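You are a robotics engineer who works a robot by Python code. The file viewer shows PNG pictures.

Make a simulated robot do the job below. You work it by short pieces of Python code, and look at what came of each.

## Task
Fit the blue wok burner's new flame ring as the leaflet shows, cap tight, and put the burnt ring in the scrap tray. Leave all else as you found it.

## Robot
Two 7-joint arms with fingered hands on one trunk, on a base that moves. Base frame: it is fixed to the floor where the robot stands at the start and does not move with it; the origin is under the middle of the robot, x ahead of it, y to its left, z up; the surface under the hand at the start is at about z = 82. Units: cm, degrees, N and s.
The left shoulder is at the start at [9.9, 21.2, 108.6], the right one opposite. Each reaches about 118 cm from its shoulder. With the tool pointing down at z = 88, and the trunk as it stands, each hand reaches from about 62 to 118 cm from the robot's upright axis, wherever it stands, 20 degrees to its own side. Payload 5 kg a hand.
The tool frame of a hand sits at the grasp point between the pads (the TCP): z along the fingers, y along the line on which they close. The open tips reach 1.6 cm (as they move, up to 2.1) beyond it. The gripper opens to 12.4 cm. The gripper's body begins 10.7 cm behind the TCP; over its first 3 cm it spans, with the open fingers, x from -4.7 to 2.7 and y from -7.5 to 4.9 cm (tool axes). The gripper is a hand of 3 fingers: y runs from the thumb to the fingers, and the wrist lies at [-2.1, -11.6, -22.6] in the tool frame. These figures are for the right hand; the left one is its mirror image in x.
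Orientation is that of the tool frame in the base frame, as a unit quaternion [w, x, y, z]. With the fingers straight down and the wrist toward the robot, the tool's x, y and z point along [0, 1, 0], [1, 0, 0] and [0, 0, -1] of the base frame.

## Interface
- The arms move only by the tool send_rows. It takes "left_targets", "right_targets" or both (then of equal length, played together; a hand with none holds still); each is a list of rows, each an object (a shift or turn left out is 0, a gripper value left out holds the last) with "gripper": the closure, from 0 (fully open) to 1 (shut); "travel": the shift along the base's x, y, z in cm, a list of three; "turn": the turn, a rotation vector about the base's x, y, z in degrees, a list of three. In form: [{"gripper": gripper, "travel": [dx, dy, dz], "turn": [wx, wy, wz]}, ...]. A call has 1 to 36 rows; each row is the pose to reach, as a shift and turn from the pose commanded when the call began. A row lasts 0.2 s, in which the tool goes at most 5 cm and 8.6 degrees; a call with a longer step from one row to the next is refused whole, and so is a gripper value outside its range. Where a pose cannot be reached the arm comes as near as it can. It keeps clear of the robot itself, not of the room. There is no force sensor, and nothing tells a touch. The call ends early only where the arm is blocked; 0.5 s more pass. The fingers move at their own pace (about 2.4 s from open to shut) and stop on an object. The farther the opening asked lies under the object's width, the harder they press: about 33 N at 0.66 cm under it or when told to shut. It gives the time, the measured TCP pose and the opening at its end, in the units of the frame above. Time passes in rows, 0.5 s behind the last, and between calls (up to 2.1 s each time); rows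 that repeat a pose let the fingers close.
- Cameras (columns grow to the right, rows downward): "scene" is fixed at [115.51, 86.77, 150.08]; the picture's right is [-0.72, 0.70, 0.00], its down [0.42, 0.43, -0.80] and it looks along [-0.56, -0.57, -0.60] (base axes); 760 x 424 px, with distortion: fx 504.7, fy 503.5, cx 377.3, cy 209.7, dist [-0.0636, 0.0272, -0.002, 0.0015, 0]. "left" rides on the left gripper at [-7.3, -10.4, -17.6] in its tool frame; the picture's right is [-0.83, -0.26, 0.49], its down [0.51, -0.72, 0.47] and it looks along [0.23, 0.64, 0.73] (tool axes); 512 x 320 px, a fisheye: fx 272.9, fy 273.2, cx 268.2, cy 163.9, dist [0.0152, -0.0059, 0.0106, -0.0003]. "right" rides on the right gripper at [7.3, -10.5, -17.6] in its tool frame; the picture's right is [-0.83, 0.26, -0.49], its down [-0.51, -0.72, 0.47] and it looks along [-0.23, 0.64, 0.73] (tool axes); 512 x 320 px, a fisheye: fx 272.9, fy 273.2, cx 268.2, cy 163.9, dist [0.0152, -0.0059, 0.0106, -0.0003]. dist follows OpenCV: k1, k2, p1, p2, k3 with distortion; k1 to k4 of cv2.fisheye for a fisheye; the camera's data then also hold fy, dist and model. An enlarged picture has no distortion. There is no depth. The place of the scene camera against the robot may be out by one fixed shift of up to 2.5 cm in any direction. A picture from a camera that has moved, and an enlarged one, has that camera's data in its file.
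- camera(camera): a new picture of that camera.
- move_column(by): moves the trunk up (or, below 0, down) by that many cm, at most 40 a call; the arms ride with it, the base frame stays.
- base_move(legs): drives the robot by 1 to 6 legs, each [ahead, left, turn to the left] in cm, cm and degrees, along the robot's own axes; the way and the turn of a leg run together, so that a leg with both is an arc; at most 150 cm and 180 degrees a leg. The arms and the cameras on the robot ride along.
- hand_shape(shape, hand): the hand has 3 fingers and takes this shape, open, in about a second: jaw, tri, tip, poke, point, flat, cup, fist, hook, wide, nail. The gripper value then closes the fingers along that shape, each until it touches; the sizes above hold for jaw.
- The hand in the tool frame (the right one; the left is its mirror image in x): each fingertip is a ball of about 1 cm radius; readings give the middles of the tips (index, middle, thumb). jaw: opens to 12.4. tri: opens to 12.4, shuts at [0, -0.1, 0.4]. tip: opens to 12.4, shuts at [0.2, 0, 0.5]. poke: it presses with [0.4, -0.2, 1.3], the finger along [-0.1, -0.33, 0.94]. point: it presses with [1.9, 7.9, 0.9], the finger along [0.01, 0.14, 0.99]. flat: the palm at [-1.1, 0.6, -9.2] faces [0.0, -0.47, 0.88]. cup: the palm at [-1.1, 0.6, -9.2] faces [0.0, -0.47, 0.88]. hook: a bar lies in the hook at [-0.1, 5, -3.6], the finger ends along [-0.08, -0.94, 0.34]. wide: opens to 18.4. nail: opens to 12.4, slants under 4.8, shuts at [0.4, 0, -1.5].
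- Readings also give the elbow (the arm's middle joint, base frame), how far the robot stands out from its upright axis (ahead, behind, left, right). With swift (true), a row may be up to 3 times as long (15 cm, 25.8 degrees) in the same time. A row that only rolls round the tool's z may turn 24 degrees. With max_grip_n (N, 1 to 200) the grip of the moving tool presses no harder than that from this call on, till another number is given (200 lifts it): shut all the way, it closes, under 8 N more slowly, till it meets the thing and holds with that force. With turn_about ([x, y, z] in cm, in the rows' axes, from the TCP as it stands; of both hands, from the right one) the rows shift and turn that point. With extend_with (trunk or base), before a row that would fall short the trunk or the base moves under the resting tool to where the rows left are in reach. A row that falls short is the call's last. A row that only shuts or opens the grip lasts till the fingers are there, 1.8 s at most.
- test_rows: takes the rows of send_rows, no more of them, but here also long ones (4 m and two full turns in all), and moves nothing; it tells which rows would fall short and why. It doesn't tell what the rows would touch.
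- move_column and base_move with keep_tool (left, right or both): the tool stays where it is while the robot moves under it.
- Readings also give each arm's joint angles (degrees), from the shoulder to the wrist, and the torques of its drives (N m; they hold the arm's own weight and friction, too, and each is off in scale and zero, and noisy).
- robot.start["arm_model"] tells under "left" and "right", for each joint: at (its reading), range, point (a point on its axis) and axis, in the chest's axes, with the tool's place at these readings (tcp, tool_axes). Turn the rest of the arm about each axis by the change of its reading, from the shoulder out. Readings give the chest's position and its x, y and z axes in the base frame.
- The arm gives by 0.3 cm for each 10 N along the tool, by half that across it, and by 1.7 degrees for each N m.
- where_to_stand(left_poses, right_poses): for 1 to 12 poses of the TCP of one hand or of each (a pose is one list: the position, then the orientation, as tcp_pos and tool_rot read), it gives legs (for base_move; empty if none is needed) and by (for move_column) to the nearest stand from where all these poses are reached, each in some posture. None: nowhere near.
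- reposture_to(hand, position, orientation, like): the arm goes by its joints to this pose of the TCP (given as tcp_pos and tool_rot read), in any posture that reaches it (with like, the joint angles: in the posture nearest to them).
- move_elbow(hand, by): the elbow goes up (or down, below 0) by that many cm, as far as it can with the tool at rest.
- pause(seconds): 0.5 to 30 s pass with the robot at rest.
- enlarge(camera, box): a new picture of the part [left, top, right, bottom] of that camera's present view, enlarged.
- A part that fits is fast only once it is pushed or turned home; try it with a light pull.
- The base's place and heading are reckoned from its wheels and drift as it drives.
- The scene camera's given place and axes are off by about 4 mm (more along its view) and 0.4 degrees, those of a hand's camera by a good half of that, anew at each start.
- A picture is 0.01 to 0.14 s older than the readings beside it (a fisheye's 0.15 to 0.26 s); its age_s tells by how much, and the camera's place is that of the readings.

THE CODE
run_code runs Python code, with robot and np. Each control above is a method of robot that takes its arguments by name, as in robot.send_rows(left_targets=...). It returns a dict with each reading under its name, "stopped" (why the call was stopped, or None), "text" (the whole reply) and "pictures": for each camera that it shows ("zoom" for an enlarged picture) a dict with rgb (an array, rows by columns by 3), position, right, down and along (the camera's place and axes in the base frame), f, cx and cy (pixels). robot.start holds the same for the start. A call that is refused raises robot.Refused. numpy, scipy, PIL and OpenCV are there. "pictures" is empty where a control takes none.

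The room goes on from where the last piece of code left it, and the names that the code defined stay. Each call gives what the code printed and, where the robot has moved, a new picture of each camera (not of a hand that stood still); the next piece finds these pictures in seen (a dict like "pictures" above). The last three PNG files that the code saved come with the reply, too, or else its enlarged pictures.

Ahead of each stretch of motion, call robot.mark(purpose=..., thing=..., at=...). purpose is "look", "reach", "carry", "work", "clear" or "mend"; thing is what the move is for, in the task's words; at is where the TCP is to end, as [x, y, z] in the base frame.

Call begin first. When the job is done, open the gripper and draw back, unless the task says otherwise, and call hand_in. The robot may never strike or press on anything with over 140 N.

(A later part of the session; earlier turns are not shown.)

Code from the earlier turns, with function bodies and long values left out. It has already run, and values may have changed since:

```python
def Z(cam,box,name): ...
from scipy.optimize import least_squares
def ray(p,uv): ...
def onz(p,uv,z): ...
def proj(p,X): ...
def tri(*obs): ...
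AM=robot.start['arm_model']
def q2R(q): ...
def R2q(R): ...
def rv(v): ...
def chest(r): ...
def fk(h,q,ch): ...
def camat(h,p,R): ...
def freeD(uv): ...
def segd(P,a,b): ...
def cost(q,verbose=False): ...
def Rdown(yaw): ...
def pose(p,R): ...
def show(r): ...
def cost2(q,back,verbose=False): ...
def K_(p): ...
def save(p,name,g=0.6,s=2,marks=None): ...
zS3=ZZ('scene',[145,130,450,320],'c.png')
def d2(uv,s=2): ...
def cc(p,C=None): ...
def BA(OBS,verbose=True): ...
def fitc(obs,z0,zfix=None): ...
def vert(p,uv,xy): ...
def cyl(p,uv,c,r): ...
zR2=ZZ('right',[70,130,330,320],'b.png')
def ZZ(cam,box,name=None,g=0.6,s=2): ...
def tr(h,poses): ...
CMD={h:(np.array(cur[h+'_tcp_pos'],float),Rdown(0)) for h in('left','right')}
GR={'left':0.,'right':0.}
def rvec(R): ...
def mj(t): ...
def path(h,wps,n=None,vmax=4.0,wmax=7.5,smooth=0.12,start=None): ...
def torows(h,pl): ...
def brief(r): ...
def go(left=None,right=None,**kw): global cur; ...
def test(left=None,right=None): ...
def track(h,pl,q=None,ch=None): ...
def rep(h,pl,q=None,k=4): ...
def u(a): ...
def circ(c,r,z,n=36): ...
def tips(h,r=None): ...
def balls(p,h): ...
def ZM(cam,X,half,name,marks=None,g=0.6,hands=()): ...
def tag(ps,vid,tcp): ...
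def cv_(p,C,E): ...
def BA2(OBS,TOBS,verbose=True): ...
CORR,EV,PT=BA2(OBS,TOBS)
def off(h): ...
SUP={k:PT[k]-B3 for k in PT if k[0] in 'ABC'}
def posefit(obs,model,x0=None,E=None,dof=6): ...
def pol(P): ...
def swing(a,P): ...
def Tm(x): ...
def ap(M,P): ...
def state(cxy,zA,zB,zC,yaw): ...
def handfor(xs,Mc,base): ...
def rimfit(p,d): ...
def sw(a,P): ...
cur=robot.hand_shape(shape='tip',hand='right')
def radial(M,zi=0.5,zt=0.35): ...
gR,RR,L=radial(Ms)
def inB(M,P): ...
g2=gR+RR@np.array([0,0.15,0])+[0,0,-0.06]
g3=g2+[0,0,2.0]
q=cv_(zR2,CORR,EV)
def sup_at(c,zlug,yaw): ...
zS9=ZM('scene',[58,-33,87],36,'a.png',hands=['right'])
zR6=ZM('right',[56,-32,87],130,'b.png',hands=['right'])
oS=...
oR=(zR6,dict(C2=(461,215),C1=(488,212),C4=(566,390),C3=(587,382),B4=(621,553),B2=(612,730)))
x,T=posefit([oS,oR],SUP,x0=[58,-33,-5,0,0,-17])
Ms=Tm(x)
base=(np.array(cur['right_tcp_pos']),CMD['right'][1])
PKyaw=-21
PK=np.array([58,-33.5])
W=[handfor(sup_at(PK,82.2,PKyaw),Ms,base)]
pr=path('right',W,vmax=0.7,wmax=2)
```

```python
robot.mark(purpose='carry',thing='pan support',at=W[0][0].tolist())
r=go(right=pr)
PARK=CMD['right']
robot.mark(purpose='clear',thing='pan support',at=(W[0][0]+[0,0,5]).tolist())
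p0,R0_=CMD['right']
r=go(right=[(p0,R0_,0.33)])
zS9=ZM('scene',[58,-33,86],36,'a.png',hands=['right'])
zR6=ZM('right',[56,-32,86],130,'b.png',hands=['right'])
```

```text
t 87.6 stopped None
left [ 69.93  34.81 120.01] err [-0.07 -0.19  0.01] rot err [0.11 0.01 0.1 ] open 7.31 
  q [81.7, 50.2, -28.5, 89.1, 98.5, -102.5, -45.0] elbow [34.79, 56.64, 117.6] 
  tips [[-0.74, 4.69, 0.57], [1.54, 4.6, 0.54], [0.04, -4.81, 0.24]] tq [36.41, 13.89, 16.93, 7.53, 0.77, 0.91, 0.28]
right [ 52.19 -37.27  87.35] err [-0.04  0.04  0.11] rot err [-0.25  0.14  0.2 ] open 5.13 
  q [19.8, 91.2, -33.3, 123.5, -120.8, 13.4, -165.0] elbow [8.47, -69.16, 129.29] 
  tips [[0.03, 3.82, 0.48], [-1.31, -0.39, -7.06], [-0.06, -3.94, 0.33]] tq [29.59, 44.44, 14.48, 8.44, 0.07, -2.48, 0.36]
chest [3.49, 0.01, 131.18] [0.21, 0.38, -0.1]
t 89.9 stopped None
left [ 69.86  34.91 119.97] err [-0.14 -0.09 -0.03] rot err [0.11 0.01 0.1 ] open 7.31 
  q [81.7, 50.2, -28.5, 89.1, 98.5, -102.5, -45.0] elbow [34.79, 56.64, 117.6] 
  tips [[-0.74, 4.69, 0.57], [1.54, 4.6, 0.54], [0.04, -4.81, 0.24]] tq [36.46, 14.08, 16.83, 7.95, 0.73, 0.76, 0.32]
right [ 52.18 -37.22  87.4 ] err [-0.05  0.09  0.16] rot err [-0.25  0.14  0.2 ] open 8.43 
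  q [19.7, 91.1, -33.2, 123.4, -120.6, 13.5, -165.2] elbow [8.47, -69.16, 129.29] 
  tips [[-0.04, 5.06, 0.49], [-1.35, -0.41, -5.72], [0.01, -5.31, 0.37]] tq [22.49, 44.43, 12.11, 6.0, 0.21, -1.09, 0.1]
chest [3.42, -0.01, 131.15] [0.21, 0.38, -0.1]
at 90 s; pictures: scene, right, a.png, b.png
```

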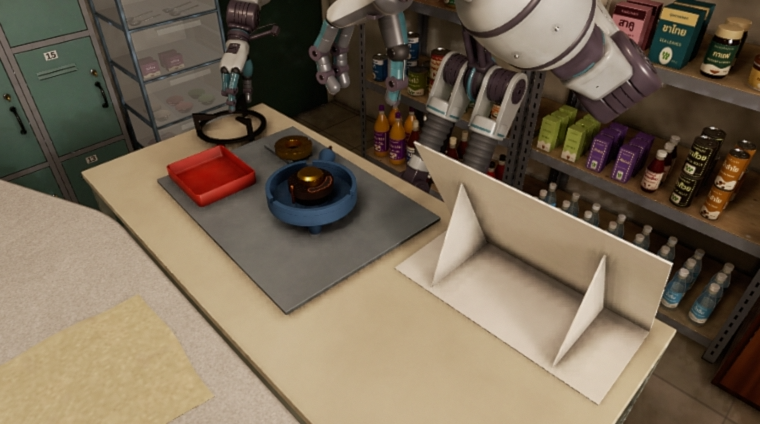

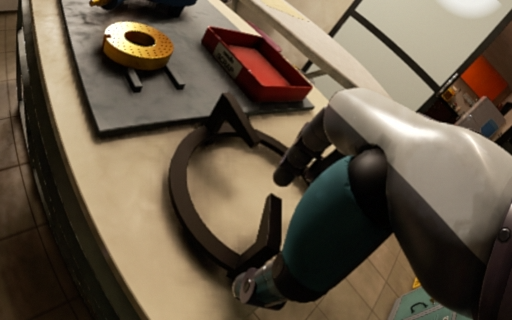

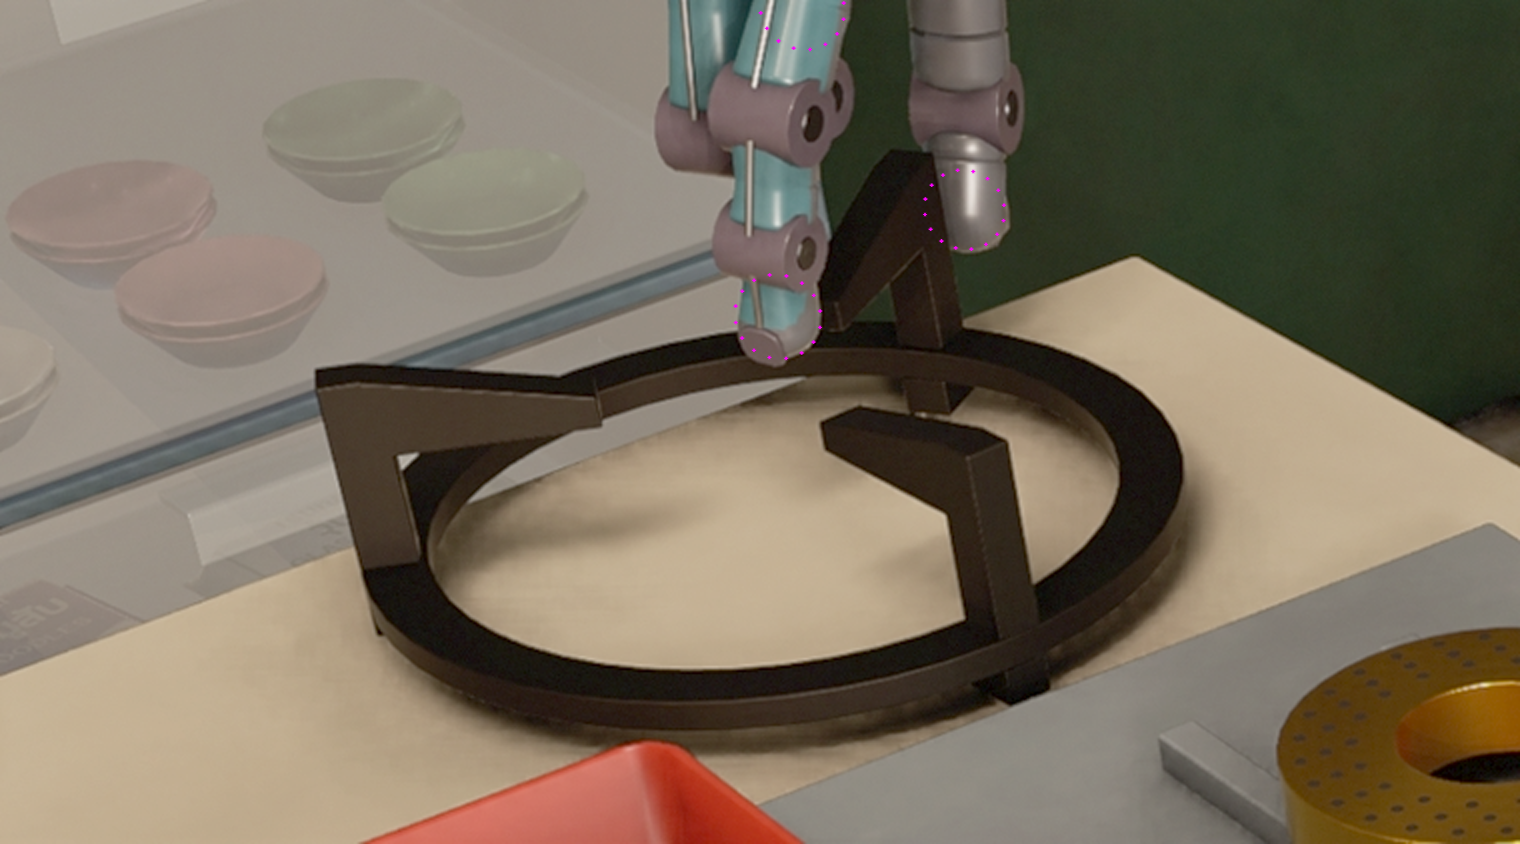

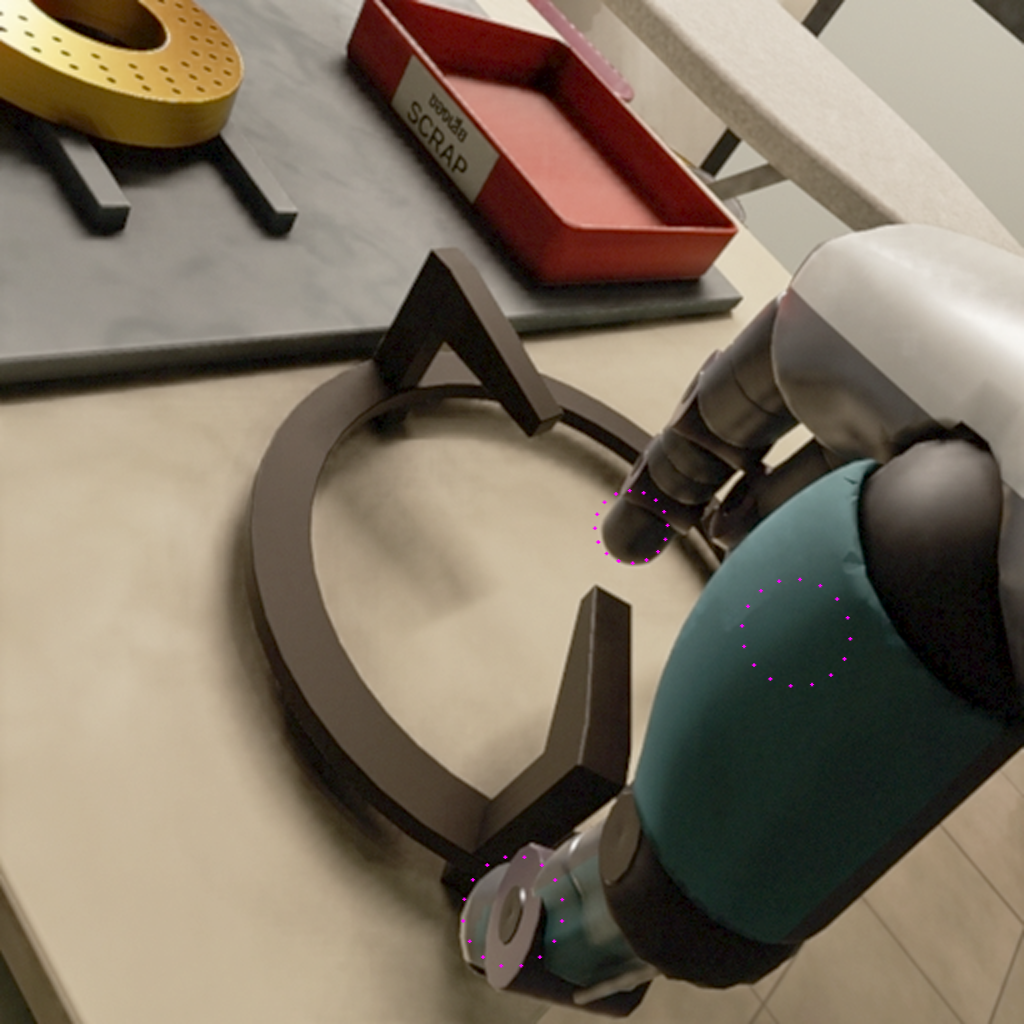

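```python
oS=(zS9,dict(A2=(317,369),A1=(317,390),A4=(597,379),A3=(599,399),C3=(821,424),C4=(860,406),C1=(967,456),C2=(1006,441),B1=(891,152),B2=(933,152)))
oR=(zR6,dict(C2=(433,250),C1=(458,249),C4=(541,422),C3=(562,413),B4=(595,586),B3=(631,606),B2=(581,765),B1=(626,785)))
posefit([oS],SUP,x0=[58,-33,-7,0,0,-20]);xPKr,_=posefit([oR],SUP,x0=[58,-33,-7,0,0,-20])
xPK,T=posefit([oS,oR],SUP,x0=[58,-33,-7,0,0,-20])
zS9=ZM('scene',[63,11,89],44,'a.png')
zL7=ZM('left',[62,11,89],70,'b.png')
def swivel(h,q,z):
    ch=chest(cur);p,R,pts=fk(h,q,ch);rg=np.array(AM[h]['range'])
    for zz in np.linspace(pts[3][2],z,8):
        qa=q.copy()
        def f(x):
            a,B,P=fk(h,x,ch);return np.r_[(a-p)*3,rvec(B@R.T)*1.5,P[3][2]-zz,(x-qa)*0.01]
        q=least_squares(f,np.clip(q,rg[:,0]+.01,rg[:,1]-.01),bounds=(rg[:,0],rg[:,1])).x
    return q
ql=swivel('left',np.array(cur['left_joint angles'],float),138);print(ql)
pc=path('left',[([66,17,103],Rdown(-150)),([65.6,13,93.2],Rdown(-165))]);ql=rep('left',pc,ql)
ql=rep('left',[(np.array([65.6,13,93.2]),Rdown(a)) for a in range(-165,111,10)],ql,2)
```

```text
fit [ 57.61 -33.95  -7.39   0.1    0.13 -20.17] max res 0.057
fit [ 57.97 -33.67  -7.41   0.43   0.45 -19.66] max res 0.047
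fit [ 57.73 -33.75  -7.25  -0.03   0.36 -20.15] max res 0.102
[ 130.15   63.16 -102.42   89.09  129.21  -74.07  -57.4 ]
0 [ 130.   63. -102.   89.  130.  -75.  -59.] el [ 29.  62. 138.] wr [ 70.  46. 142.] e0.0 leaf 32.3
4 [ 123.   55. -101.   88.  133.  -81.  -80.] el [ 35.  59. 136.] wr [ 74.  38. 136.] e0.0 leaf 27.2
8 [ 117.   45. -102.   87.  131.  -88.  -99.] el [ 41.  53. 134.] wr [ 77.  26. 129.] e0.0 leaf 22.0
12 [ 110.   35. -104.   84.  125.  -91. -116.] el [ 47.  46. 129.] wr [ 77.  16. 118.] e0.0 leaf 16.5
14 [ 108.   33. -105.   83.  123.  -91. -119.] el [ 47.  44. 128.] wr [ 77.  14. 116.] e0.0 leaf 15.5
0 [ 108.   33. -105.   83.  123.  -91. -119.] el [ 47.  44. 128.] wr [ 77.  14. 116.] e0.0 leaf 15.5
2 [ 108.   37. -104.   85.  126.  -81. -105.] el [ 45.  47. 128.] wr [ 76.  18. 116.] e0.0 leaf 14.0
4 [ 108.   42. -104.   90.  127.  -69.  -89.] el [ 43.  51. 128.] wr [ 74.  21. 116.] e0.0 leaf 12.9
6 [ 109.   47. -106.   96.  124.  -56.  -72.] el [ 41.  54. 129.] wr [ 71.  24. 116.] e0.0 leaf 12.1
8 [ 113.   50. -111.  102.  116.  -42.  -49.] el [ 39.  56. 130.] wr [ 67.  25. 116.] e0.0 leaf 12.0
10 [ 118.   51. -118.  109.   97.  -31.  -14.] el [ 38.  57. 133.] wr [ 63.  24. 116.] e0.1 leaf 13.0
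12 [ 115.   53. -114.  115.   66.  -36.   28.] el [ 36.  58. 131.] wr [ 59.  23. 116.] e0.1 leaf 14.5
14 [ 110.   53. -109.  119.   47.  -49.   59.] el [ 37.  57. 129.] wr [ 56.  20. 116.] e0.0 leaf 16.6
16 [ 107.   50. -106.  121.   40.  -65.   81.] el [ 38.  56. 127.] wr [ 54.  16. 116.] e0.0 leaf 18.3
18 [ 105.   46. -104.  121.   40.  -81.  100.] el [ 41.  53. 126.] wr [ 54.  12. 116.] e0.0 leaf 19.0
20 [ 104.   41. -101.  118.   44.  -95.  116.] el [ 43.  50. 125.] wr [ 55.   8. 116.] e0.0 leaf 18.7
22 [ 101.   36.  -98.  114.   51. -107.  132.] el [ 45.  47. 123.] wr [ 57.   5. 116.] e0.0 leaf 17.7
24 [ 102.   32.  -98.  108.   61. -113.  149.] el [ 47.  44. 124.] wr [ 61.   2. 116.] e0.0 leaf 17.3
26 [ 106.   29. -102.  101.   76. -113.  167.] el [ 49.  41. 126.] wr [ 64.   1. 116.] e0.0 leaf 18.3
27 [ 106.   28. -102.   96.   81. -113.  170.] el [ 49.  41. 126.] wr [ 68.   2. 116.] e6.1 leaf 18.0
at 90 s; pictures: a.png, b.png
```

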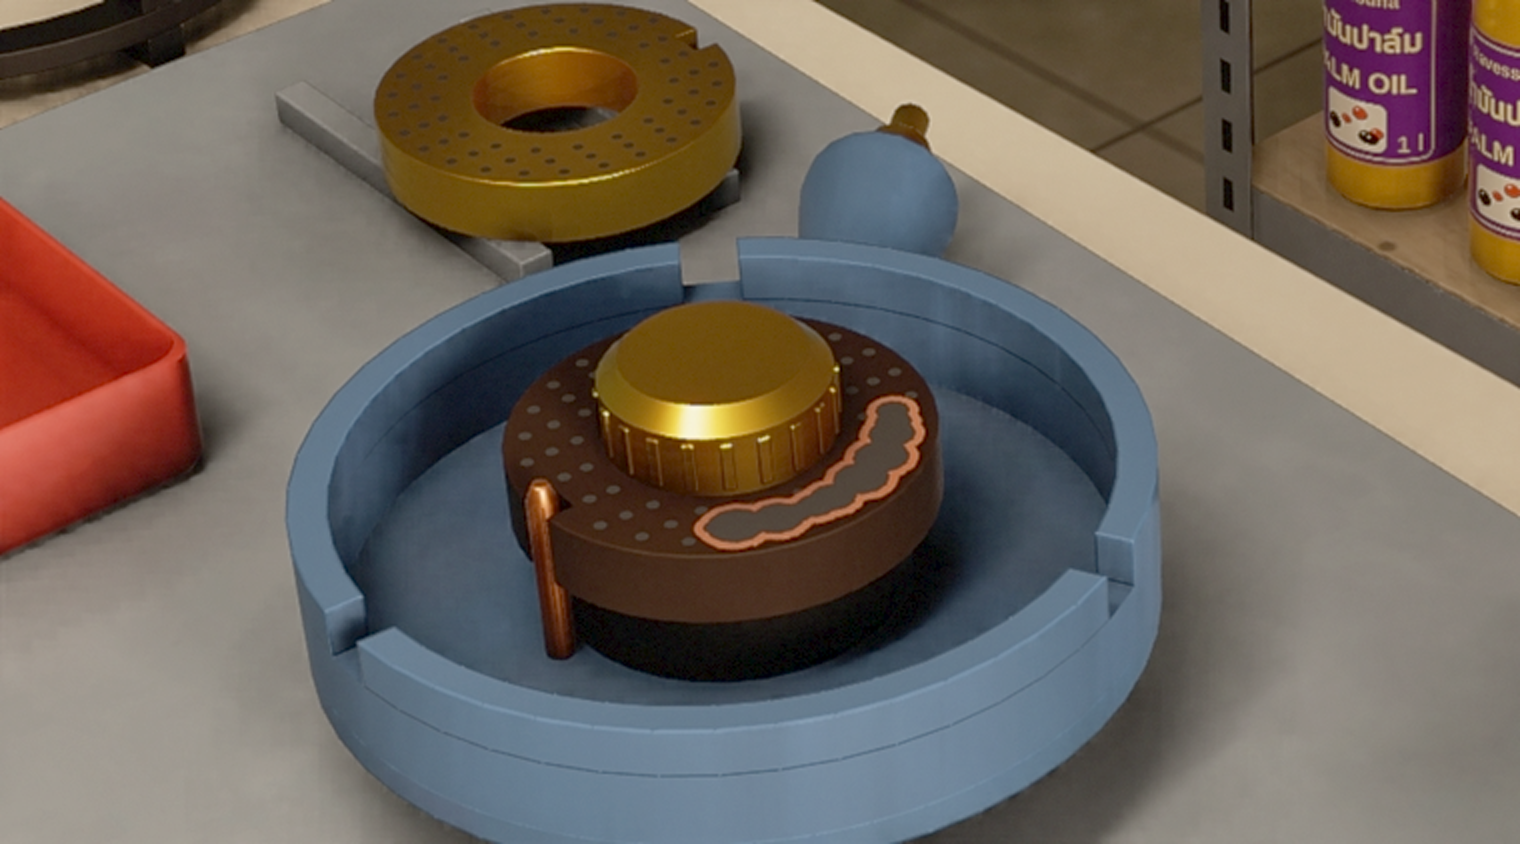

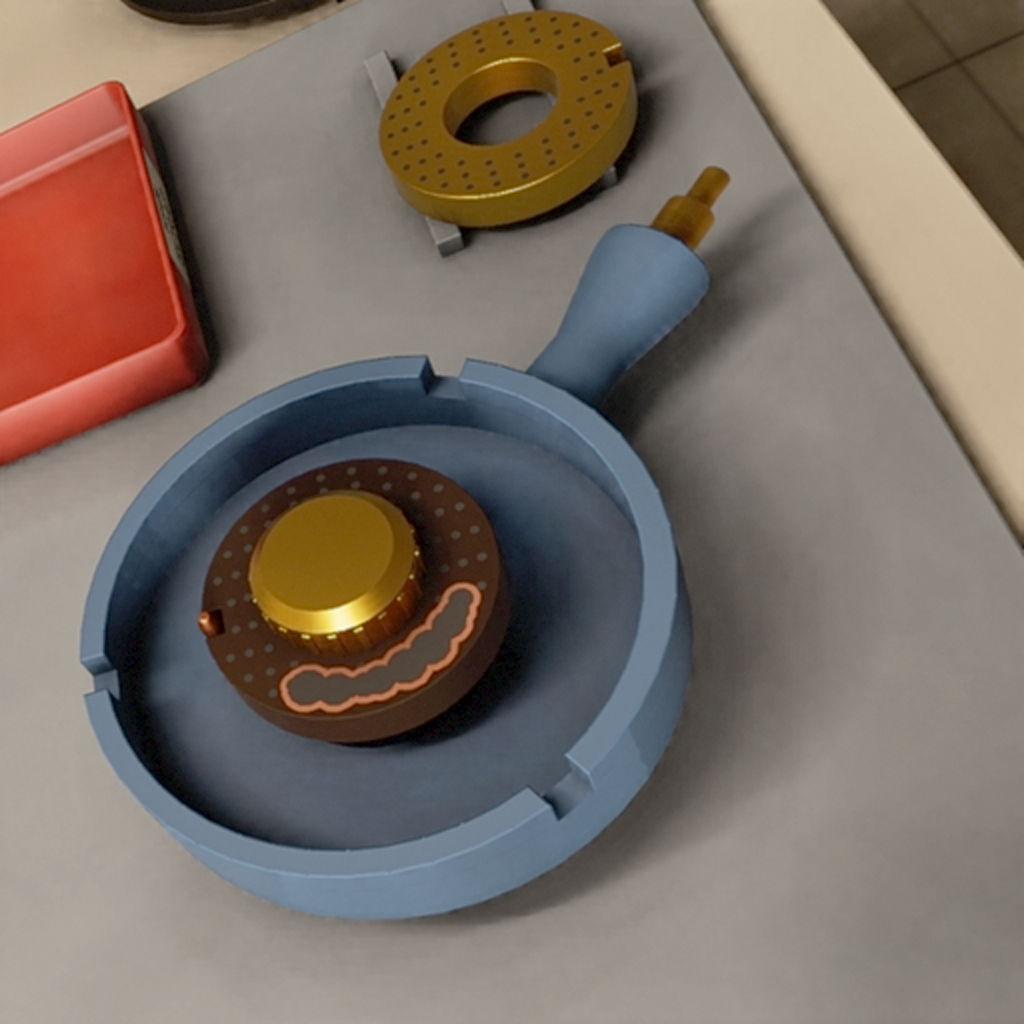

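```python
rS={'A-o':(322,610),'A-i':(362,595),'A+o':(357,644),'A+i':(394,627),'C-o':(1107,580),'C-i':(1068,568),'C+o':(1133,541),'C+i':(1096,534),'B+o':(678,243),'B+i':(681,258),'B-o':(738,238),'B-i':(741,254),'pin':(540,483)}
rL={'A-o':(80,661),'A-i':(104,653),'A+o':(84,695),'A+i':(107,688),'C-o':(551,807),'C-i':(529,787),'C+o':(588,774),'C+i':(566,755),'B+o':(426,356),'B+i':(422,373),'B-o':(467,359),'B-i':(459,377),'pin':(203,617)}
RIM={}
for k,a in dict(A=-6.6,B=-126.6,C=113.4).items():
    for s,sg in(('+',1),('-',-1)):
        for o,r_ in(('o',9.62),('i',8.77)): RIM[k+s+o]=u(a)*r_+u(a+90)*0.77*sg+[0,0,90.13]
RIM['pin']=u(-6.8)*4.53+[0,0,91.73]
posefit([(zS9,rS)],RIM);posefit([(zL7,rL)],RIM);xb,Tb=posefit([(zS9,rS),(zL7,rL)],RIM)
print('cap',fitc([(zS9,[(718,301),(611,355),(823,350),(716,406)])],93.2,93.2),fitc([(zL7,[(335,492),(260,558),(395,548),(320,610)])],93.2,93.2))
BC=np.array([65.62,13.03]);B3=np.r_[BC,0];aT=-141.3
def tubeR(aT,tilt=40):
    R=Rdown(aT+90);return rv(u(aT+90)*(-tilt))@R
RT=tubeR(aT);print(RT)
gT=B3+u(aT)*13.6+[0,0,86.6]-RT@np.array([-0.3,0,0.45]);print(gT)
hT=gT-RT[:,2]*6+[0,0,3.5]
p0,R0_=CMD['right']
pr=path('right',[(p0+[0,0,5.5],R0_,0.33),([51,-24,98],rv(u(aT+90)*(-8))@Rdown(5),0.33),(hT,RT,0.33)],vmax=3.5,smooth=0.1)
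rep('right',pr);test(right=pr)
robot.mark(purpose='reach',thing='cap',at=[65.6,13,93.1])
cur=robot.move_elbow(hand='left',by=20);brief(cur)
pl=path('left',[([66.5,19,106],Rdown(-145),0.4),([65.62,13.03,98],Rdown(-165),0.4)],n=len(pr));rep('left',pl);test(left=pl)
```

```text
fit [65.52 12.82 -0.17 -0.12  0.13  0.22] max res 0.074
fit [65.69 12.96 -0.1  -0.37  0.29  0.41] max res 0.125
fit [65.67 13.03  0.01 -0.12  0.13  0.36] max res 0.106
cap [ 65.64  13.13 207.97   2.2    0.11] [65.64 12.98 92.98  2.14  0.  ]
[[ 0.6   0.63 -0.5 ]
 [ 0.48 -0.78 -0.4 ]
 [-0.64  0.   -0.77]]
[55.41  4.85 86.75]
0 [  20.   92.  -33.  124. -119.   13. -165.] el [  8. -69. 130.] wr [ 40. -48. 108.] e0.0 leaf 83.4
4 [  32.   83.  -29.  136. -132.   49. -140.] el [ 10. -69. 124.] wr [ 41. -37. 117.] e0.0 leaf 78.2
8 [  57.   48.  -45.  138. -145.  110. -122.] el [ 28. -55. 105.] wr [ 44. -18. 122.] e0.0 leaf 59.2
12 [ 107.   27. -102.  119. -116.  113.  -72.] el [ 49. -40. 127.] wr [ 51.   4. 119.] e0.0 leaf 37.0
16 [ 117.   -0. -117.   89.  -88.  113.  -60.] el [ 53. -18. 134.] wr [ 59.  22. 114.] e0.0 leaf 17.2
18 [ 117.   -5. -120.   82.  -83.  113.  -60.] el [ 53. -14. 134.] wr [ 61.  24. 113.] e0.0 leaf 14.1
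19 every row is in reach
t 92.7 stopped None
left [ 69.87  34.93 119.97] err [-0.13 -0.07 -0.03] rot err [0.11 0.01 0.1 ] open 7.31 
  q [128.6, 63.4, -99.5, 89.2, 128.1, -75.1, -56.6] elbow [28.96, 62.62, 137.08] 
  tips [[-0.74, 4.69, 0.57], [1.54, 4.6, 0.54], [0.04, -4.81, 0.24]] tq [33.3, -5.42, 21.55, 0.94, 0.78, 0.75, 0.22]
right [ 52.21 -37.25  87.4 ] err [-0.02  0.06  0.16] rot err [-0.19 -0.01  0.04] open 8.43 
  q [19.7, 91.6, -32.9, 123.6, -120.6, 13.3, -164.8] elbow [8.22, -69.17, 129.44] 
  tips [[-0.04, 5.06, 0.49], [-1.35, -0.41, -5.72], [0.01, -5.31, 0.37]] tq [21.62, 42.21, 12.15, 6.12, 0.22, -1.09, 0.17]
chest [3.54, 0.0, 131.08] [0.21, 0.38, -0.1]
0 [128.  63. -99.  89. 129. -75. -58.] el [ 29.  62. 137.] wr [ 70.  46. 142.] e0.0 leaf 32.2
4 [124.  58. -99.  88. 132. -80. -73.] el [ 33.  60. 136.] wr [ 73.  41. 138.] e0.0 leaf 28.9
8 [119.  52. -98.  88. 132. -86. -87.] el [ 38.  56. 135.] wr [ 76.  34. 134.] e0.0 leaf 25.4
12 [ 116.   44.  -99.   87.  130.  -92. -101.] el [ 42.  52. 133.] wr [ 77.  25. 129.] e0.0 leaf 22.1
16 [ 111.   36. -101.   85.  125.  -95. -114.] el [ 46.  46. 130.] wr [ 77.  16. 122.] e0.0 leaf 18.5
18 [ 110.   34. -101.   84.  124.  -95. -117.] el [ 47.  45. 129.] wr [ 77.  14. 121.] e0.0 leaf 18.0
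19 every row is in reach
at 93 s; pictures: scene
```

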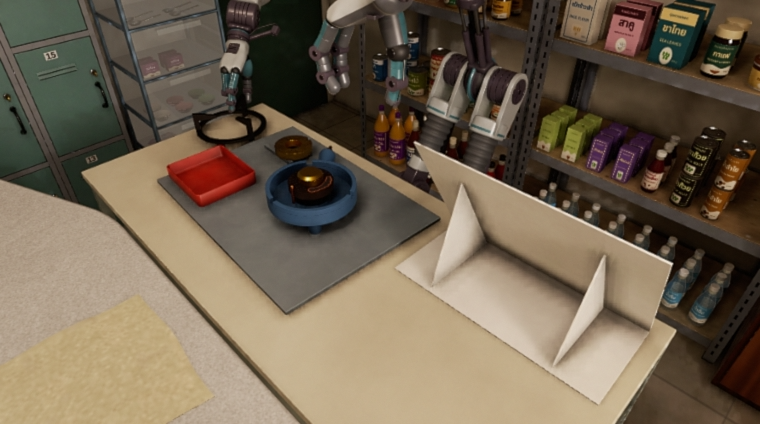

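```python
def tubeR(aT,tilt=40): return rv(u(aT+90)*tilt)@Rdown(aT+90)
RT=tubeR(aT);print(RT);assert RT[0,2]>0
gT=B3+u(aT)*13.6+[0,0,86.6]-RT@np.array([-0.3,0,0.45]);print(gT)
hT=gT-RT[:,2]*4+[0,0,5]
p0,R0_=CMD['right']
pr=path('right',[(p0+[0,0,5.5],R0_,0.33),([52,-22,97],rv(u(aT+90)*18)@Rdown(0),0.33),(hT,RT,0.33)],vmax=3.5,smooth=0.1)
rep('right',pr);test(right=pr)
pl=path('left',[([66.5,19,106],Rdown(-145),0.4),([65.62,13.03,98],Rdown(-165),0.4)],n=len(pr))
```

```text
[[ 0.6   0.63  0.5 ]
 [ 0.48 -0.78  0.4 ]
 [ 0.64 -0.   -0.77]]
[54.96  4.49 87.14]
0 [  20.   92.  -33.  124. -120.   13. -165.] el [  8. -69. 130.] wr [ 40. -48. 108.] e0.0 leaf 83.3
4 [  31.   90.  -38.  137. -153.   32. -117.] el [  9. -69. 129.] wr [ 38. -39. 114.] e0.0 leaf 80.1
8 [  29.   53.  -26.  142. -162.   74. -110.] el [ 13. -58. 101.] wr [ 38. -24. 114.] e9.8 leaf 65.9
12 [ 126.   24. -140.  142. -159.   91.    1.] el [ 49. -39. 139.] wr [ 34.  -7. 112.] e2.9 leaf 51.5
16 [ 116.   16. -127.  137. -148.  102.   15.] el [ 52. -32. 133.] wr [ 33.   2. 111.] e0.0 leaf 43.9
17 right hand would fall short: row 8, 9, 10, 11, 12, 13, 14, 15, 16, 17 (row 8: joint 4 at its end (1 is at the shoulder); short by 2.7 cm and 6.0 degrees; another posture of the arm reaches the last pose; with extend_with the robot looks for a place from which the rows are in reach)
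at 93 s; pictures: scene
```

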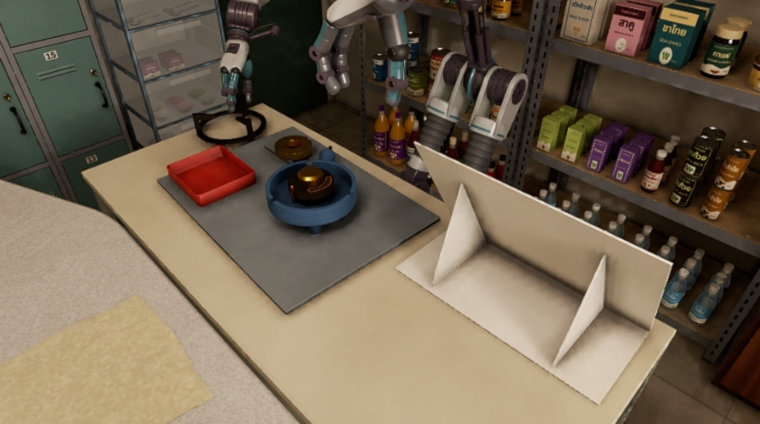

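```python
for tilt in (30,36):
    RT=tubeR(aT,tilt);gT=B3+u(aT)*13.6+[0,0,86.6]-RT@np.array([-0.3,0,0.45]);hT=gT-RT[:,2]*3+[0,0,5]
    pr=path('right',[(p0+[0.8,0.5,5.5],R0_,0.33),([59,-22,95.5],rv(u(aT+90)*10)@Rdown(-5),0.33),([58,-6,95.5],rv(u(aT+90)*20)@Rdown(-38),0.33),(hT,RT,0.33)],vmax=3.5,smooth=0.1)
    q=rep('right',pr+[(gT,RT)]);test(right=pr+[(gT,RT,0.3)])
```

```text
0 [  20.   92.  -33.  124. -120.   13. -165.] el [  8. -69. 130.] wr [ 41. -48. 108.] e0.0 leaf 83.3
4 [  27.   81.  -27.  132. -139.   40. -135.] el [ 10. -68. 122.] wr [ 42. -39. 114.] e0.0 leaf 78.9
8 [  42.   51.  -34.  136. -159.   85. -113.] el [ 20. -57. 102.] wr [ 44. -23. 116.] e0.0 leaf 63.1
12 [  77.   42.  -79.  135. -162.  106.  -59.] el [ 38. -50. 110.] wr [ 42.  -7. 115.] e0.0 leaf 48.5
16 [  95.   26. -102.  133. -152.  113.  -17.] el [ 48. -39. 118.] wr [ 37.   4. 113.] e0.0 leaf 41.0
18 [  92.   23. -108.  126. -157.  108.  -13.] el [ 48. -37. 115.] wr [ 38.   5. 106.] e0.0 leaf 37.3
19 every row is in reach
0 [  20.   92.  -33.  124. -120.   13. -165.] el [  8. -69. 130.] wr [ 41. -48. 108.] e0.0 leaf 83.3
4 [  27.   81.  -27.  132. -139.   40. -135.] el [ 10. -68. 122.] wr [ 42. -39. 114.] e0.0 leaf 78.9
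8 [  42.   51.  -34.  136. -158.   85. -113.] el [ 20. -57. 102.] wr [ 44. -23. 116.] e0.0 leaf 63.1
12 [  78.   42.  -80.  135. -162.  105.  -59.] el [ 38. -51. 110.] wr [ 41.  -7. 115.] e0.0 leaf 48.6
16 [  91.   27. -102.  135. -161.  113.  -16.] el [ 47. -40. 115.] wr [ 35.   3. 112.] e0.0 leaf 42.5
18 [  94.   23. -113.  127. -162.  106.   -6.] el [ 48. -37. 116.] wr [ 36.   4. 104.] e0.0 leaf 38.6
19 every row is in reach
at 93 s; pictures: scene
```

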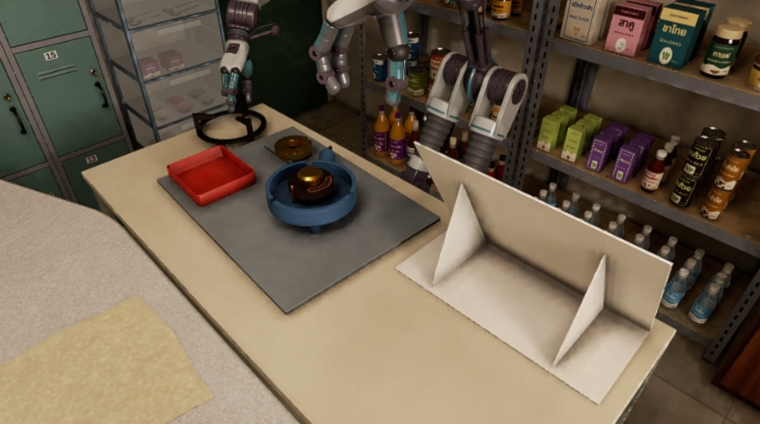

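```python
RT=tubeR(aT,35);gT=B3+u(aT)*13.6+[0,0,86.6]-RT@np.array([-0.3,0,0.45]);hT=gT-RT[:,2]*3+[0,0,5]
pr=path('right',[(p0+[0.8,0.5,5.5],R0_,0.33),([59,-22,95.5],rv(u(aT+90)*10)@Rdown(-5),0.33),([58,-6,95.5],rv(u(aT+90)*20)@Rdown(-38),0.33),(hT,RT,0.33)],vmax=3.5,smooth=0.1)
pl=path('left',[([66.5,19,106],Rdown(-145),0.4),([65.64,13.03,97.5],Rdown(-165),0.4)],n=len(pr))
robot.mark(purpose='reach',thing='burner tube and cap',at=gT.tolist())
r=go(pl,pr)
cur=robot.hand_shape(shape='jaw',hand='right');GR['right']=0.;brief(cur)
zS9=ZM('scene',[63,11,93],44,'a.png',hands=['left','right'])
zL7=ZM('left',[65.6,13,92],110,'b.png',hands=['left'])
zR6=ZM('right',[60,9,89],120,'c.png',hands=['right'])
```

```text
t 97.1 stopped None
left [65.66 13.1  97.46] err [ 0.02  0.07 -0.04] rot err [-0.09  0.07 -0.05] open 7.31 
  q [109.8, 33.6, -101.8, 83.7, 124.0, -94.5, -117.3] elbow [46.89, 44.75, 129.15] 
  tips [[-0.74, 4.69, 0.57], [1.54, 4.6, 0.54], [0.04, -4.81, 0.24]] tq [43.93, 2.61, 19.69, 2.71, 0.67, -0.46, 0.39]
right [53.74  3.32 94.86] err [ 0.09 -0.12  0.26] rot err [-0.09  0.06 -0.02] open 8.43 
  q [86.3, 27.1, -97.0, 134.0, -163.1, 115.2, -20.5] elbow [45.36, -39.81, 112.0] 
  tips [[-0.04, 5.06, 0.49], [-1.35, -0.41, -5.72], [0.01, -5.31, 0.37]] tq [46.63, 1.49, 10.87, 9.36, -0.86, 0.2, -0.16]
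chest [3.31, -0.1, 131.17] [0.21, 0.38, -0.1]
t 98.0 stopped None
left [65.66 13.13 97.49] err [ 0.02  0.1  -0.01] rot err [-0.09  0.07  0.11] open 7.31 
  q [109.8, 33.6, -101.8, 83.8, 124.0, -94.5, -117.2] elbow [47.19, 45.01, 129.2] 
  tips [[-0.74, 4.69, 0.57], [1.54, 4.6, 0.54], [0.04, -4.81, 0.24]] tq [44.06, 1.98, 20.36, 2.62, 0.88, -0.66, 0.27]
right [53.73  3.33 94.88] err [ 0.08 -0.11  0.28] rot err [-0.14  0.19 -0.04] open 11.54 
  q [86.3, 27.1, -97.0, 134.0, -163.1, 115.2, -20.5] elbow [45.36, -39.81, 112.0] 
  tips [[0.75, 7.03, 0.44], [-1.6, 6.84, 0.53], [0.09, -7.14, 0.28]] tq [46.49, 0.82, 11.27, 9.6, -1.0, 0.42, -0.1]
chest [3.3, -0.09, 131.17] [0.21, 0.38, -0.1]
at 98 s; pictures: scene, right, left, a.png, b.png, c.png
```

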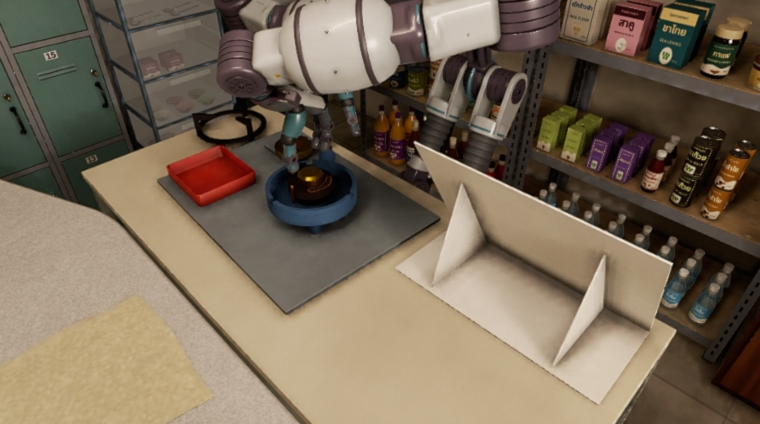

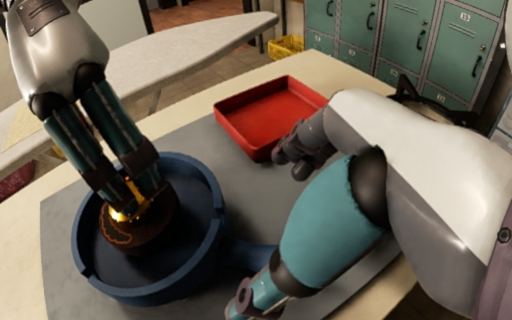

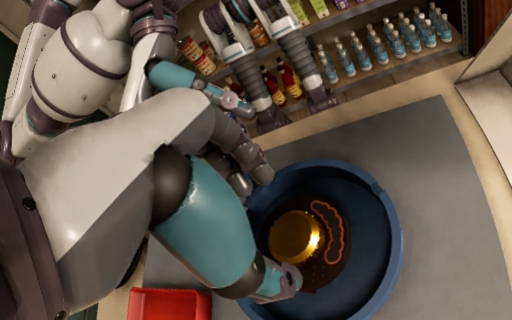

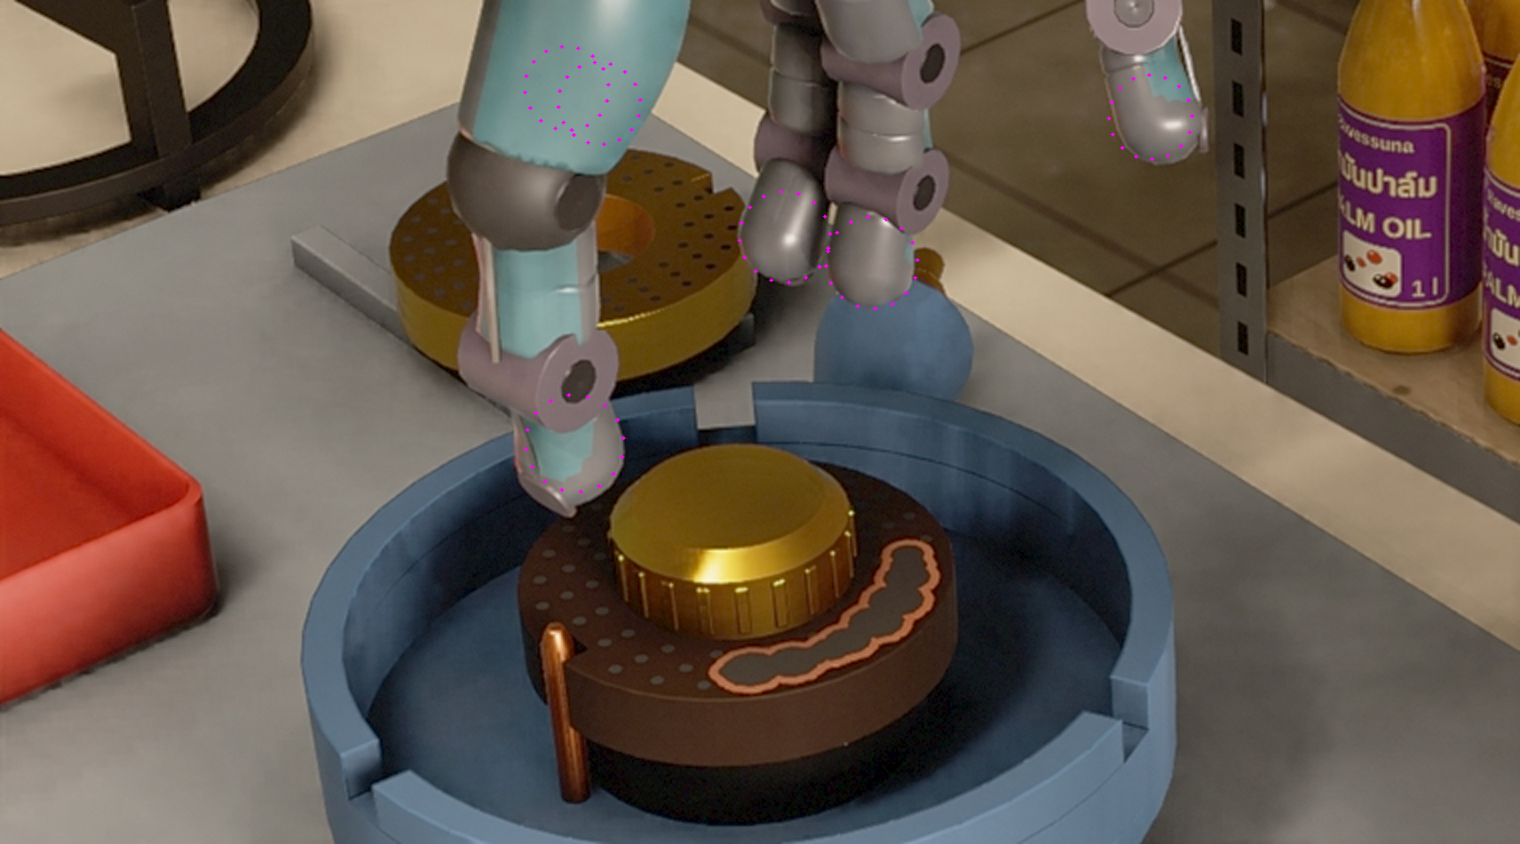

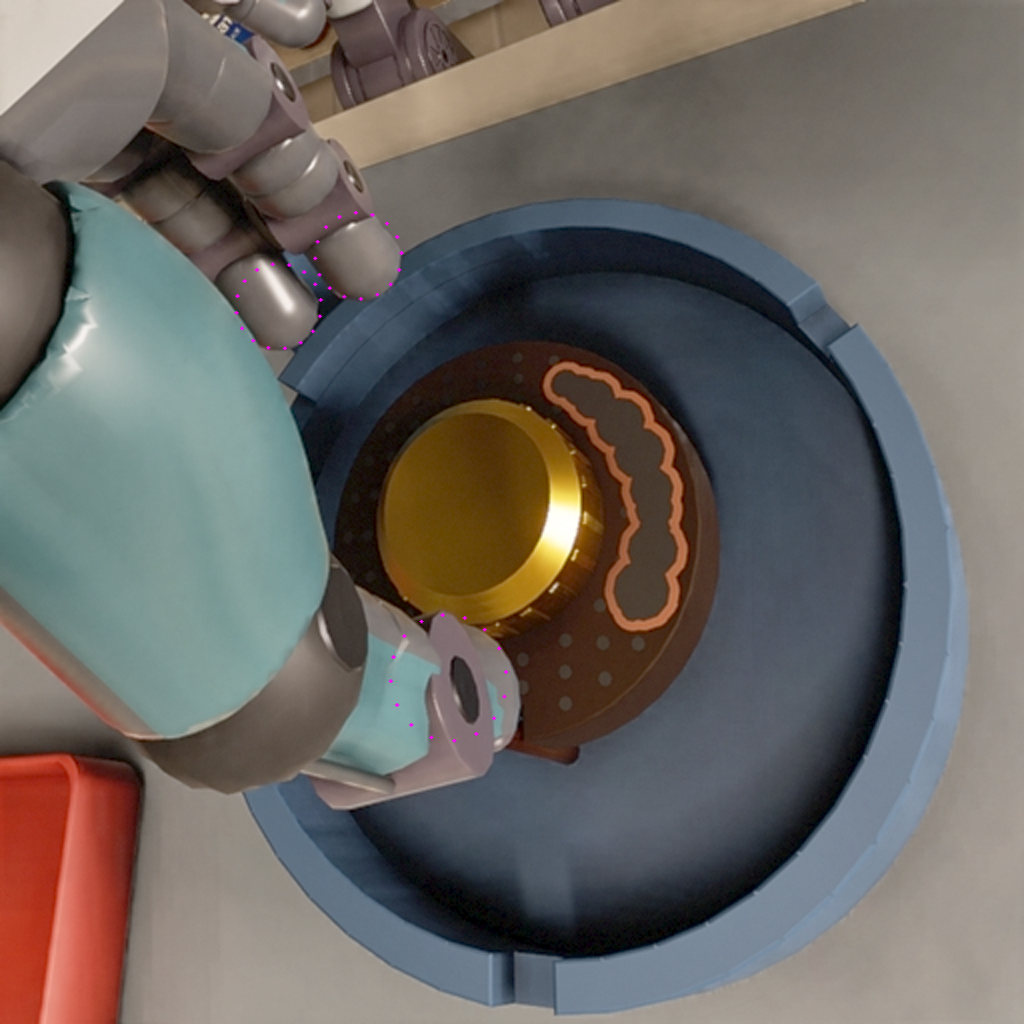

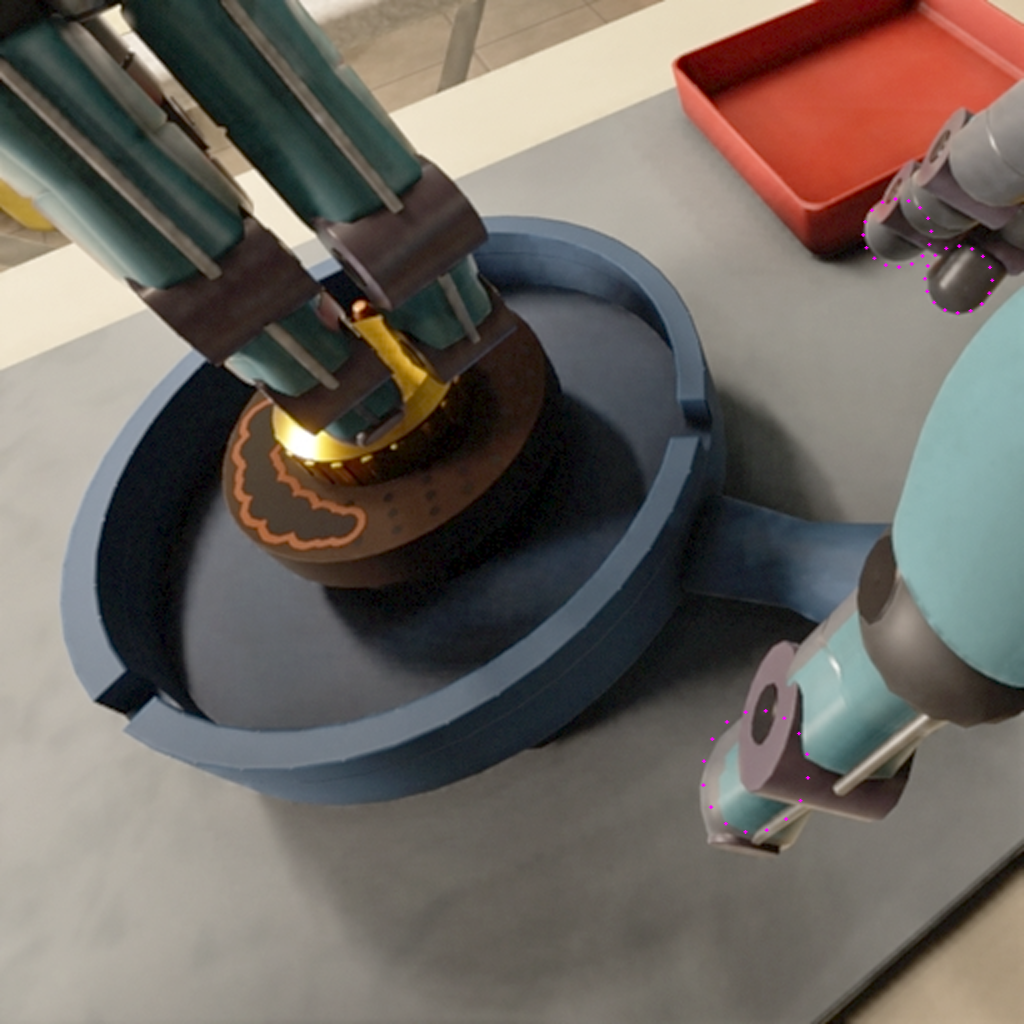

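```python
oL=(zL7,{'A-o':(491,1005),'A-i':(489,953),'A+o':(555,1011),'A+i':(553,957),'C+o':(817,281),'C+i':(789,305),'C-o':(859,324),'C-i':(828,347),'B-o':(279,378),'B-i':(298,391)})
oR=(zR6,{'B+o':(705,399),'B+i':(680,400),'B-o':(699,437),'B-i':(672,438),'C-o':(93,702),'C-i':(125,670),'C+o':(125,731),'C+i':(157,698),'pin':(360,305)})
xL,_=posefit([oL],RIM);xR,_=posefit([oR],RIM);posefit([oL,oR],RIM)
for z in(92.9,93.05,93.2): print(z,fitc([(zL7,[(470,412),(385,505),(549,495),(460,596)])],z,z))
print('ring top',fitc([(zL7,[(520,341),(700,540),(640,700),(400,395)])],91.1))
```

```text
fit [65.69 13.15 -0.04 -0.65 -1.65  1.04] max res 0.080
fit [65.8  13.09 -0.02  0.83  0.12  1.02] max res 0.064
fit [65.78 13.1  -0.    0.31 -0.06  0.62] max res 0.097
92.9 [65.67 12.98 92.9   2.13  0.02]
93.05 [ 65.72  13.05 -21.64   2.12   0.02]
93.2 [ 65.78  13.11 -21.65   2.1    0.02]
ring top [ 73.99  22.81 114.92   0.     0.  ]
at 98 s; pictures: none, as the robot has not moved
```

```python
BC=np.array([65.73,13.07]);B3=np.r_[BC,0];aT=-141.0
RT=tubeR(aT,35);gT=B3+u(aT)*13.6+[0,0,86.6]-RT@np.array([-0.3,-0.05,0.45])-[0,0,0.15]
pr=path('right',[(gT+[0,0,4]-RT[:,2]*1.0,RT,0.45),(gT,RT,0.55)],n=9)
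pr+=[(gT,RT,0.66),(gT,RT,0.72),(gT,RT,1.0)]
gC=np.r_[BC-[0.02,0.05],93.05]
pl=path('left',[(gC,Rdown(-165),0.42)],n=9)
test(pl,pr)
robot.mark(purpose='reach',thing='burner tube and cap',at=gT.tolist())
r=go(pl,pr)
print(tips('left'))
zS9=ZM('scene',[63,11,91],40,'a.png',hands=['left','right'])
zL7=ZM('left',[65.6,13,92],125,'b.png',hands=['left'])
zR6=ZM('right',[57,7,88],100,'c.png',hands=['right'])
```

```text
9 every row is in reach
12 every row is in reach
t 102.9 stopped None
left [65.68 12.8  93.09] err [-0.03 -0.22  0.04] rot err [-0.09  0.07  0.11] open 7.2 
  q [107.2, 32.9, -102.8, 82.5, 122.1, -92.2, -118.8] elbow [47.45, 44.28, 126.86] 
  tips [[-0.77, 4.58, 0.47], [1.54, 4.6, 0.54], [0.04, -4.81, 0.24]] tq [43.64, 2.49, 19.43, 2.85, 0.75, -0.61, 0.25]
right [55.14  4.52 86.99] err [-0.04  0.06 -0.  ] rot err [ 0.06  0.07 -0.01] open 2.22 
  q [96.2, 22.2, -115.0, 126.5, -159.6, 104.5, -5.4] elbow [48.9, -36.14, 117.66] 
  tips [[0.86, 1.81, 0.54], [-1.5, 1.94, 0.44], [0.11, -2.3, 0.31]] tq [50.69, -0.52, 12.0, 9.2, -0.93, 0.32, -0.09]
chest [3.39, -0.12, 130.99] [0.21, 0.38, -0.1]
[[61.06 12.35 92.63]
 [61.64 10.11 92.56]
 [70.33 14.02 92.84]]
at 103 s; pictures: scene, right, left, a.png, b.png, c.png
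```

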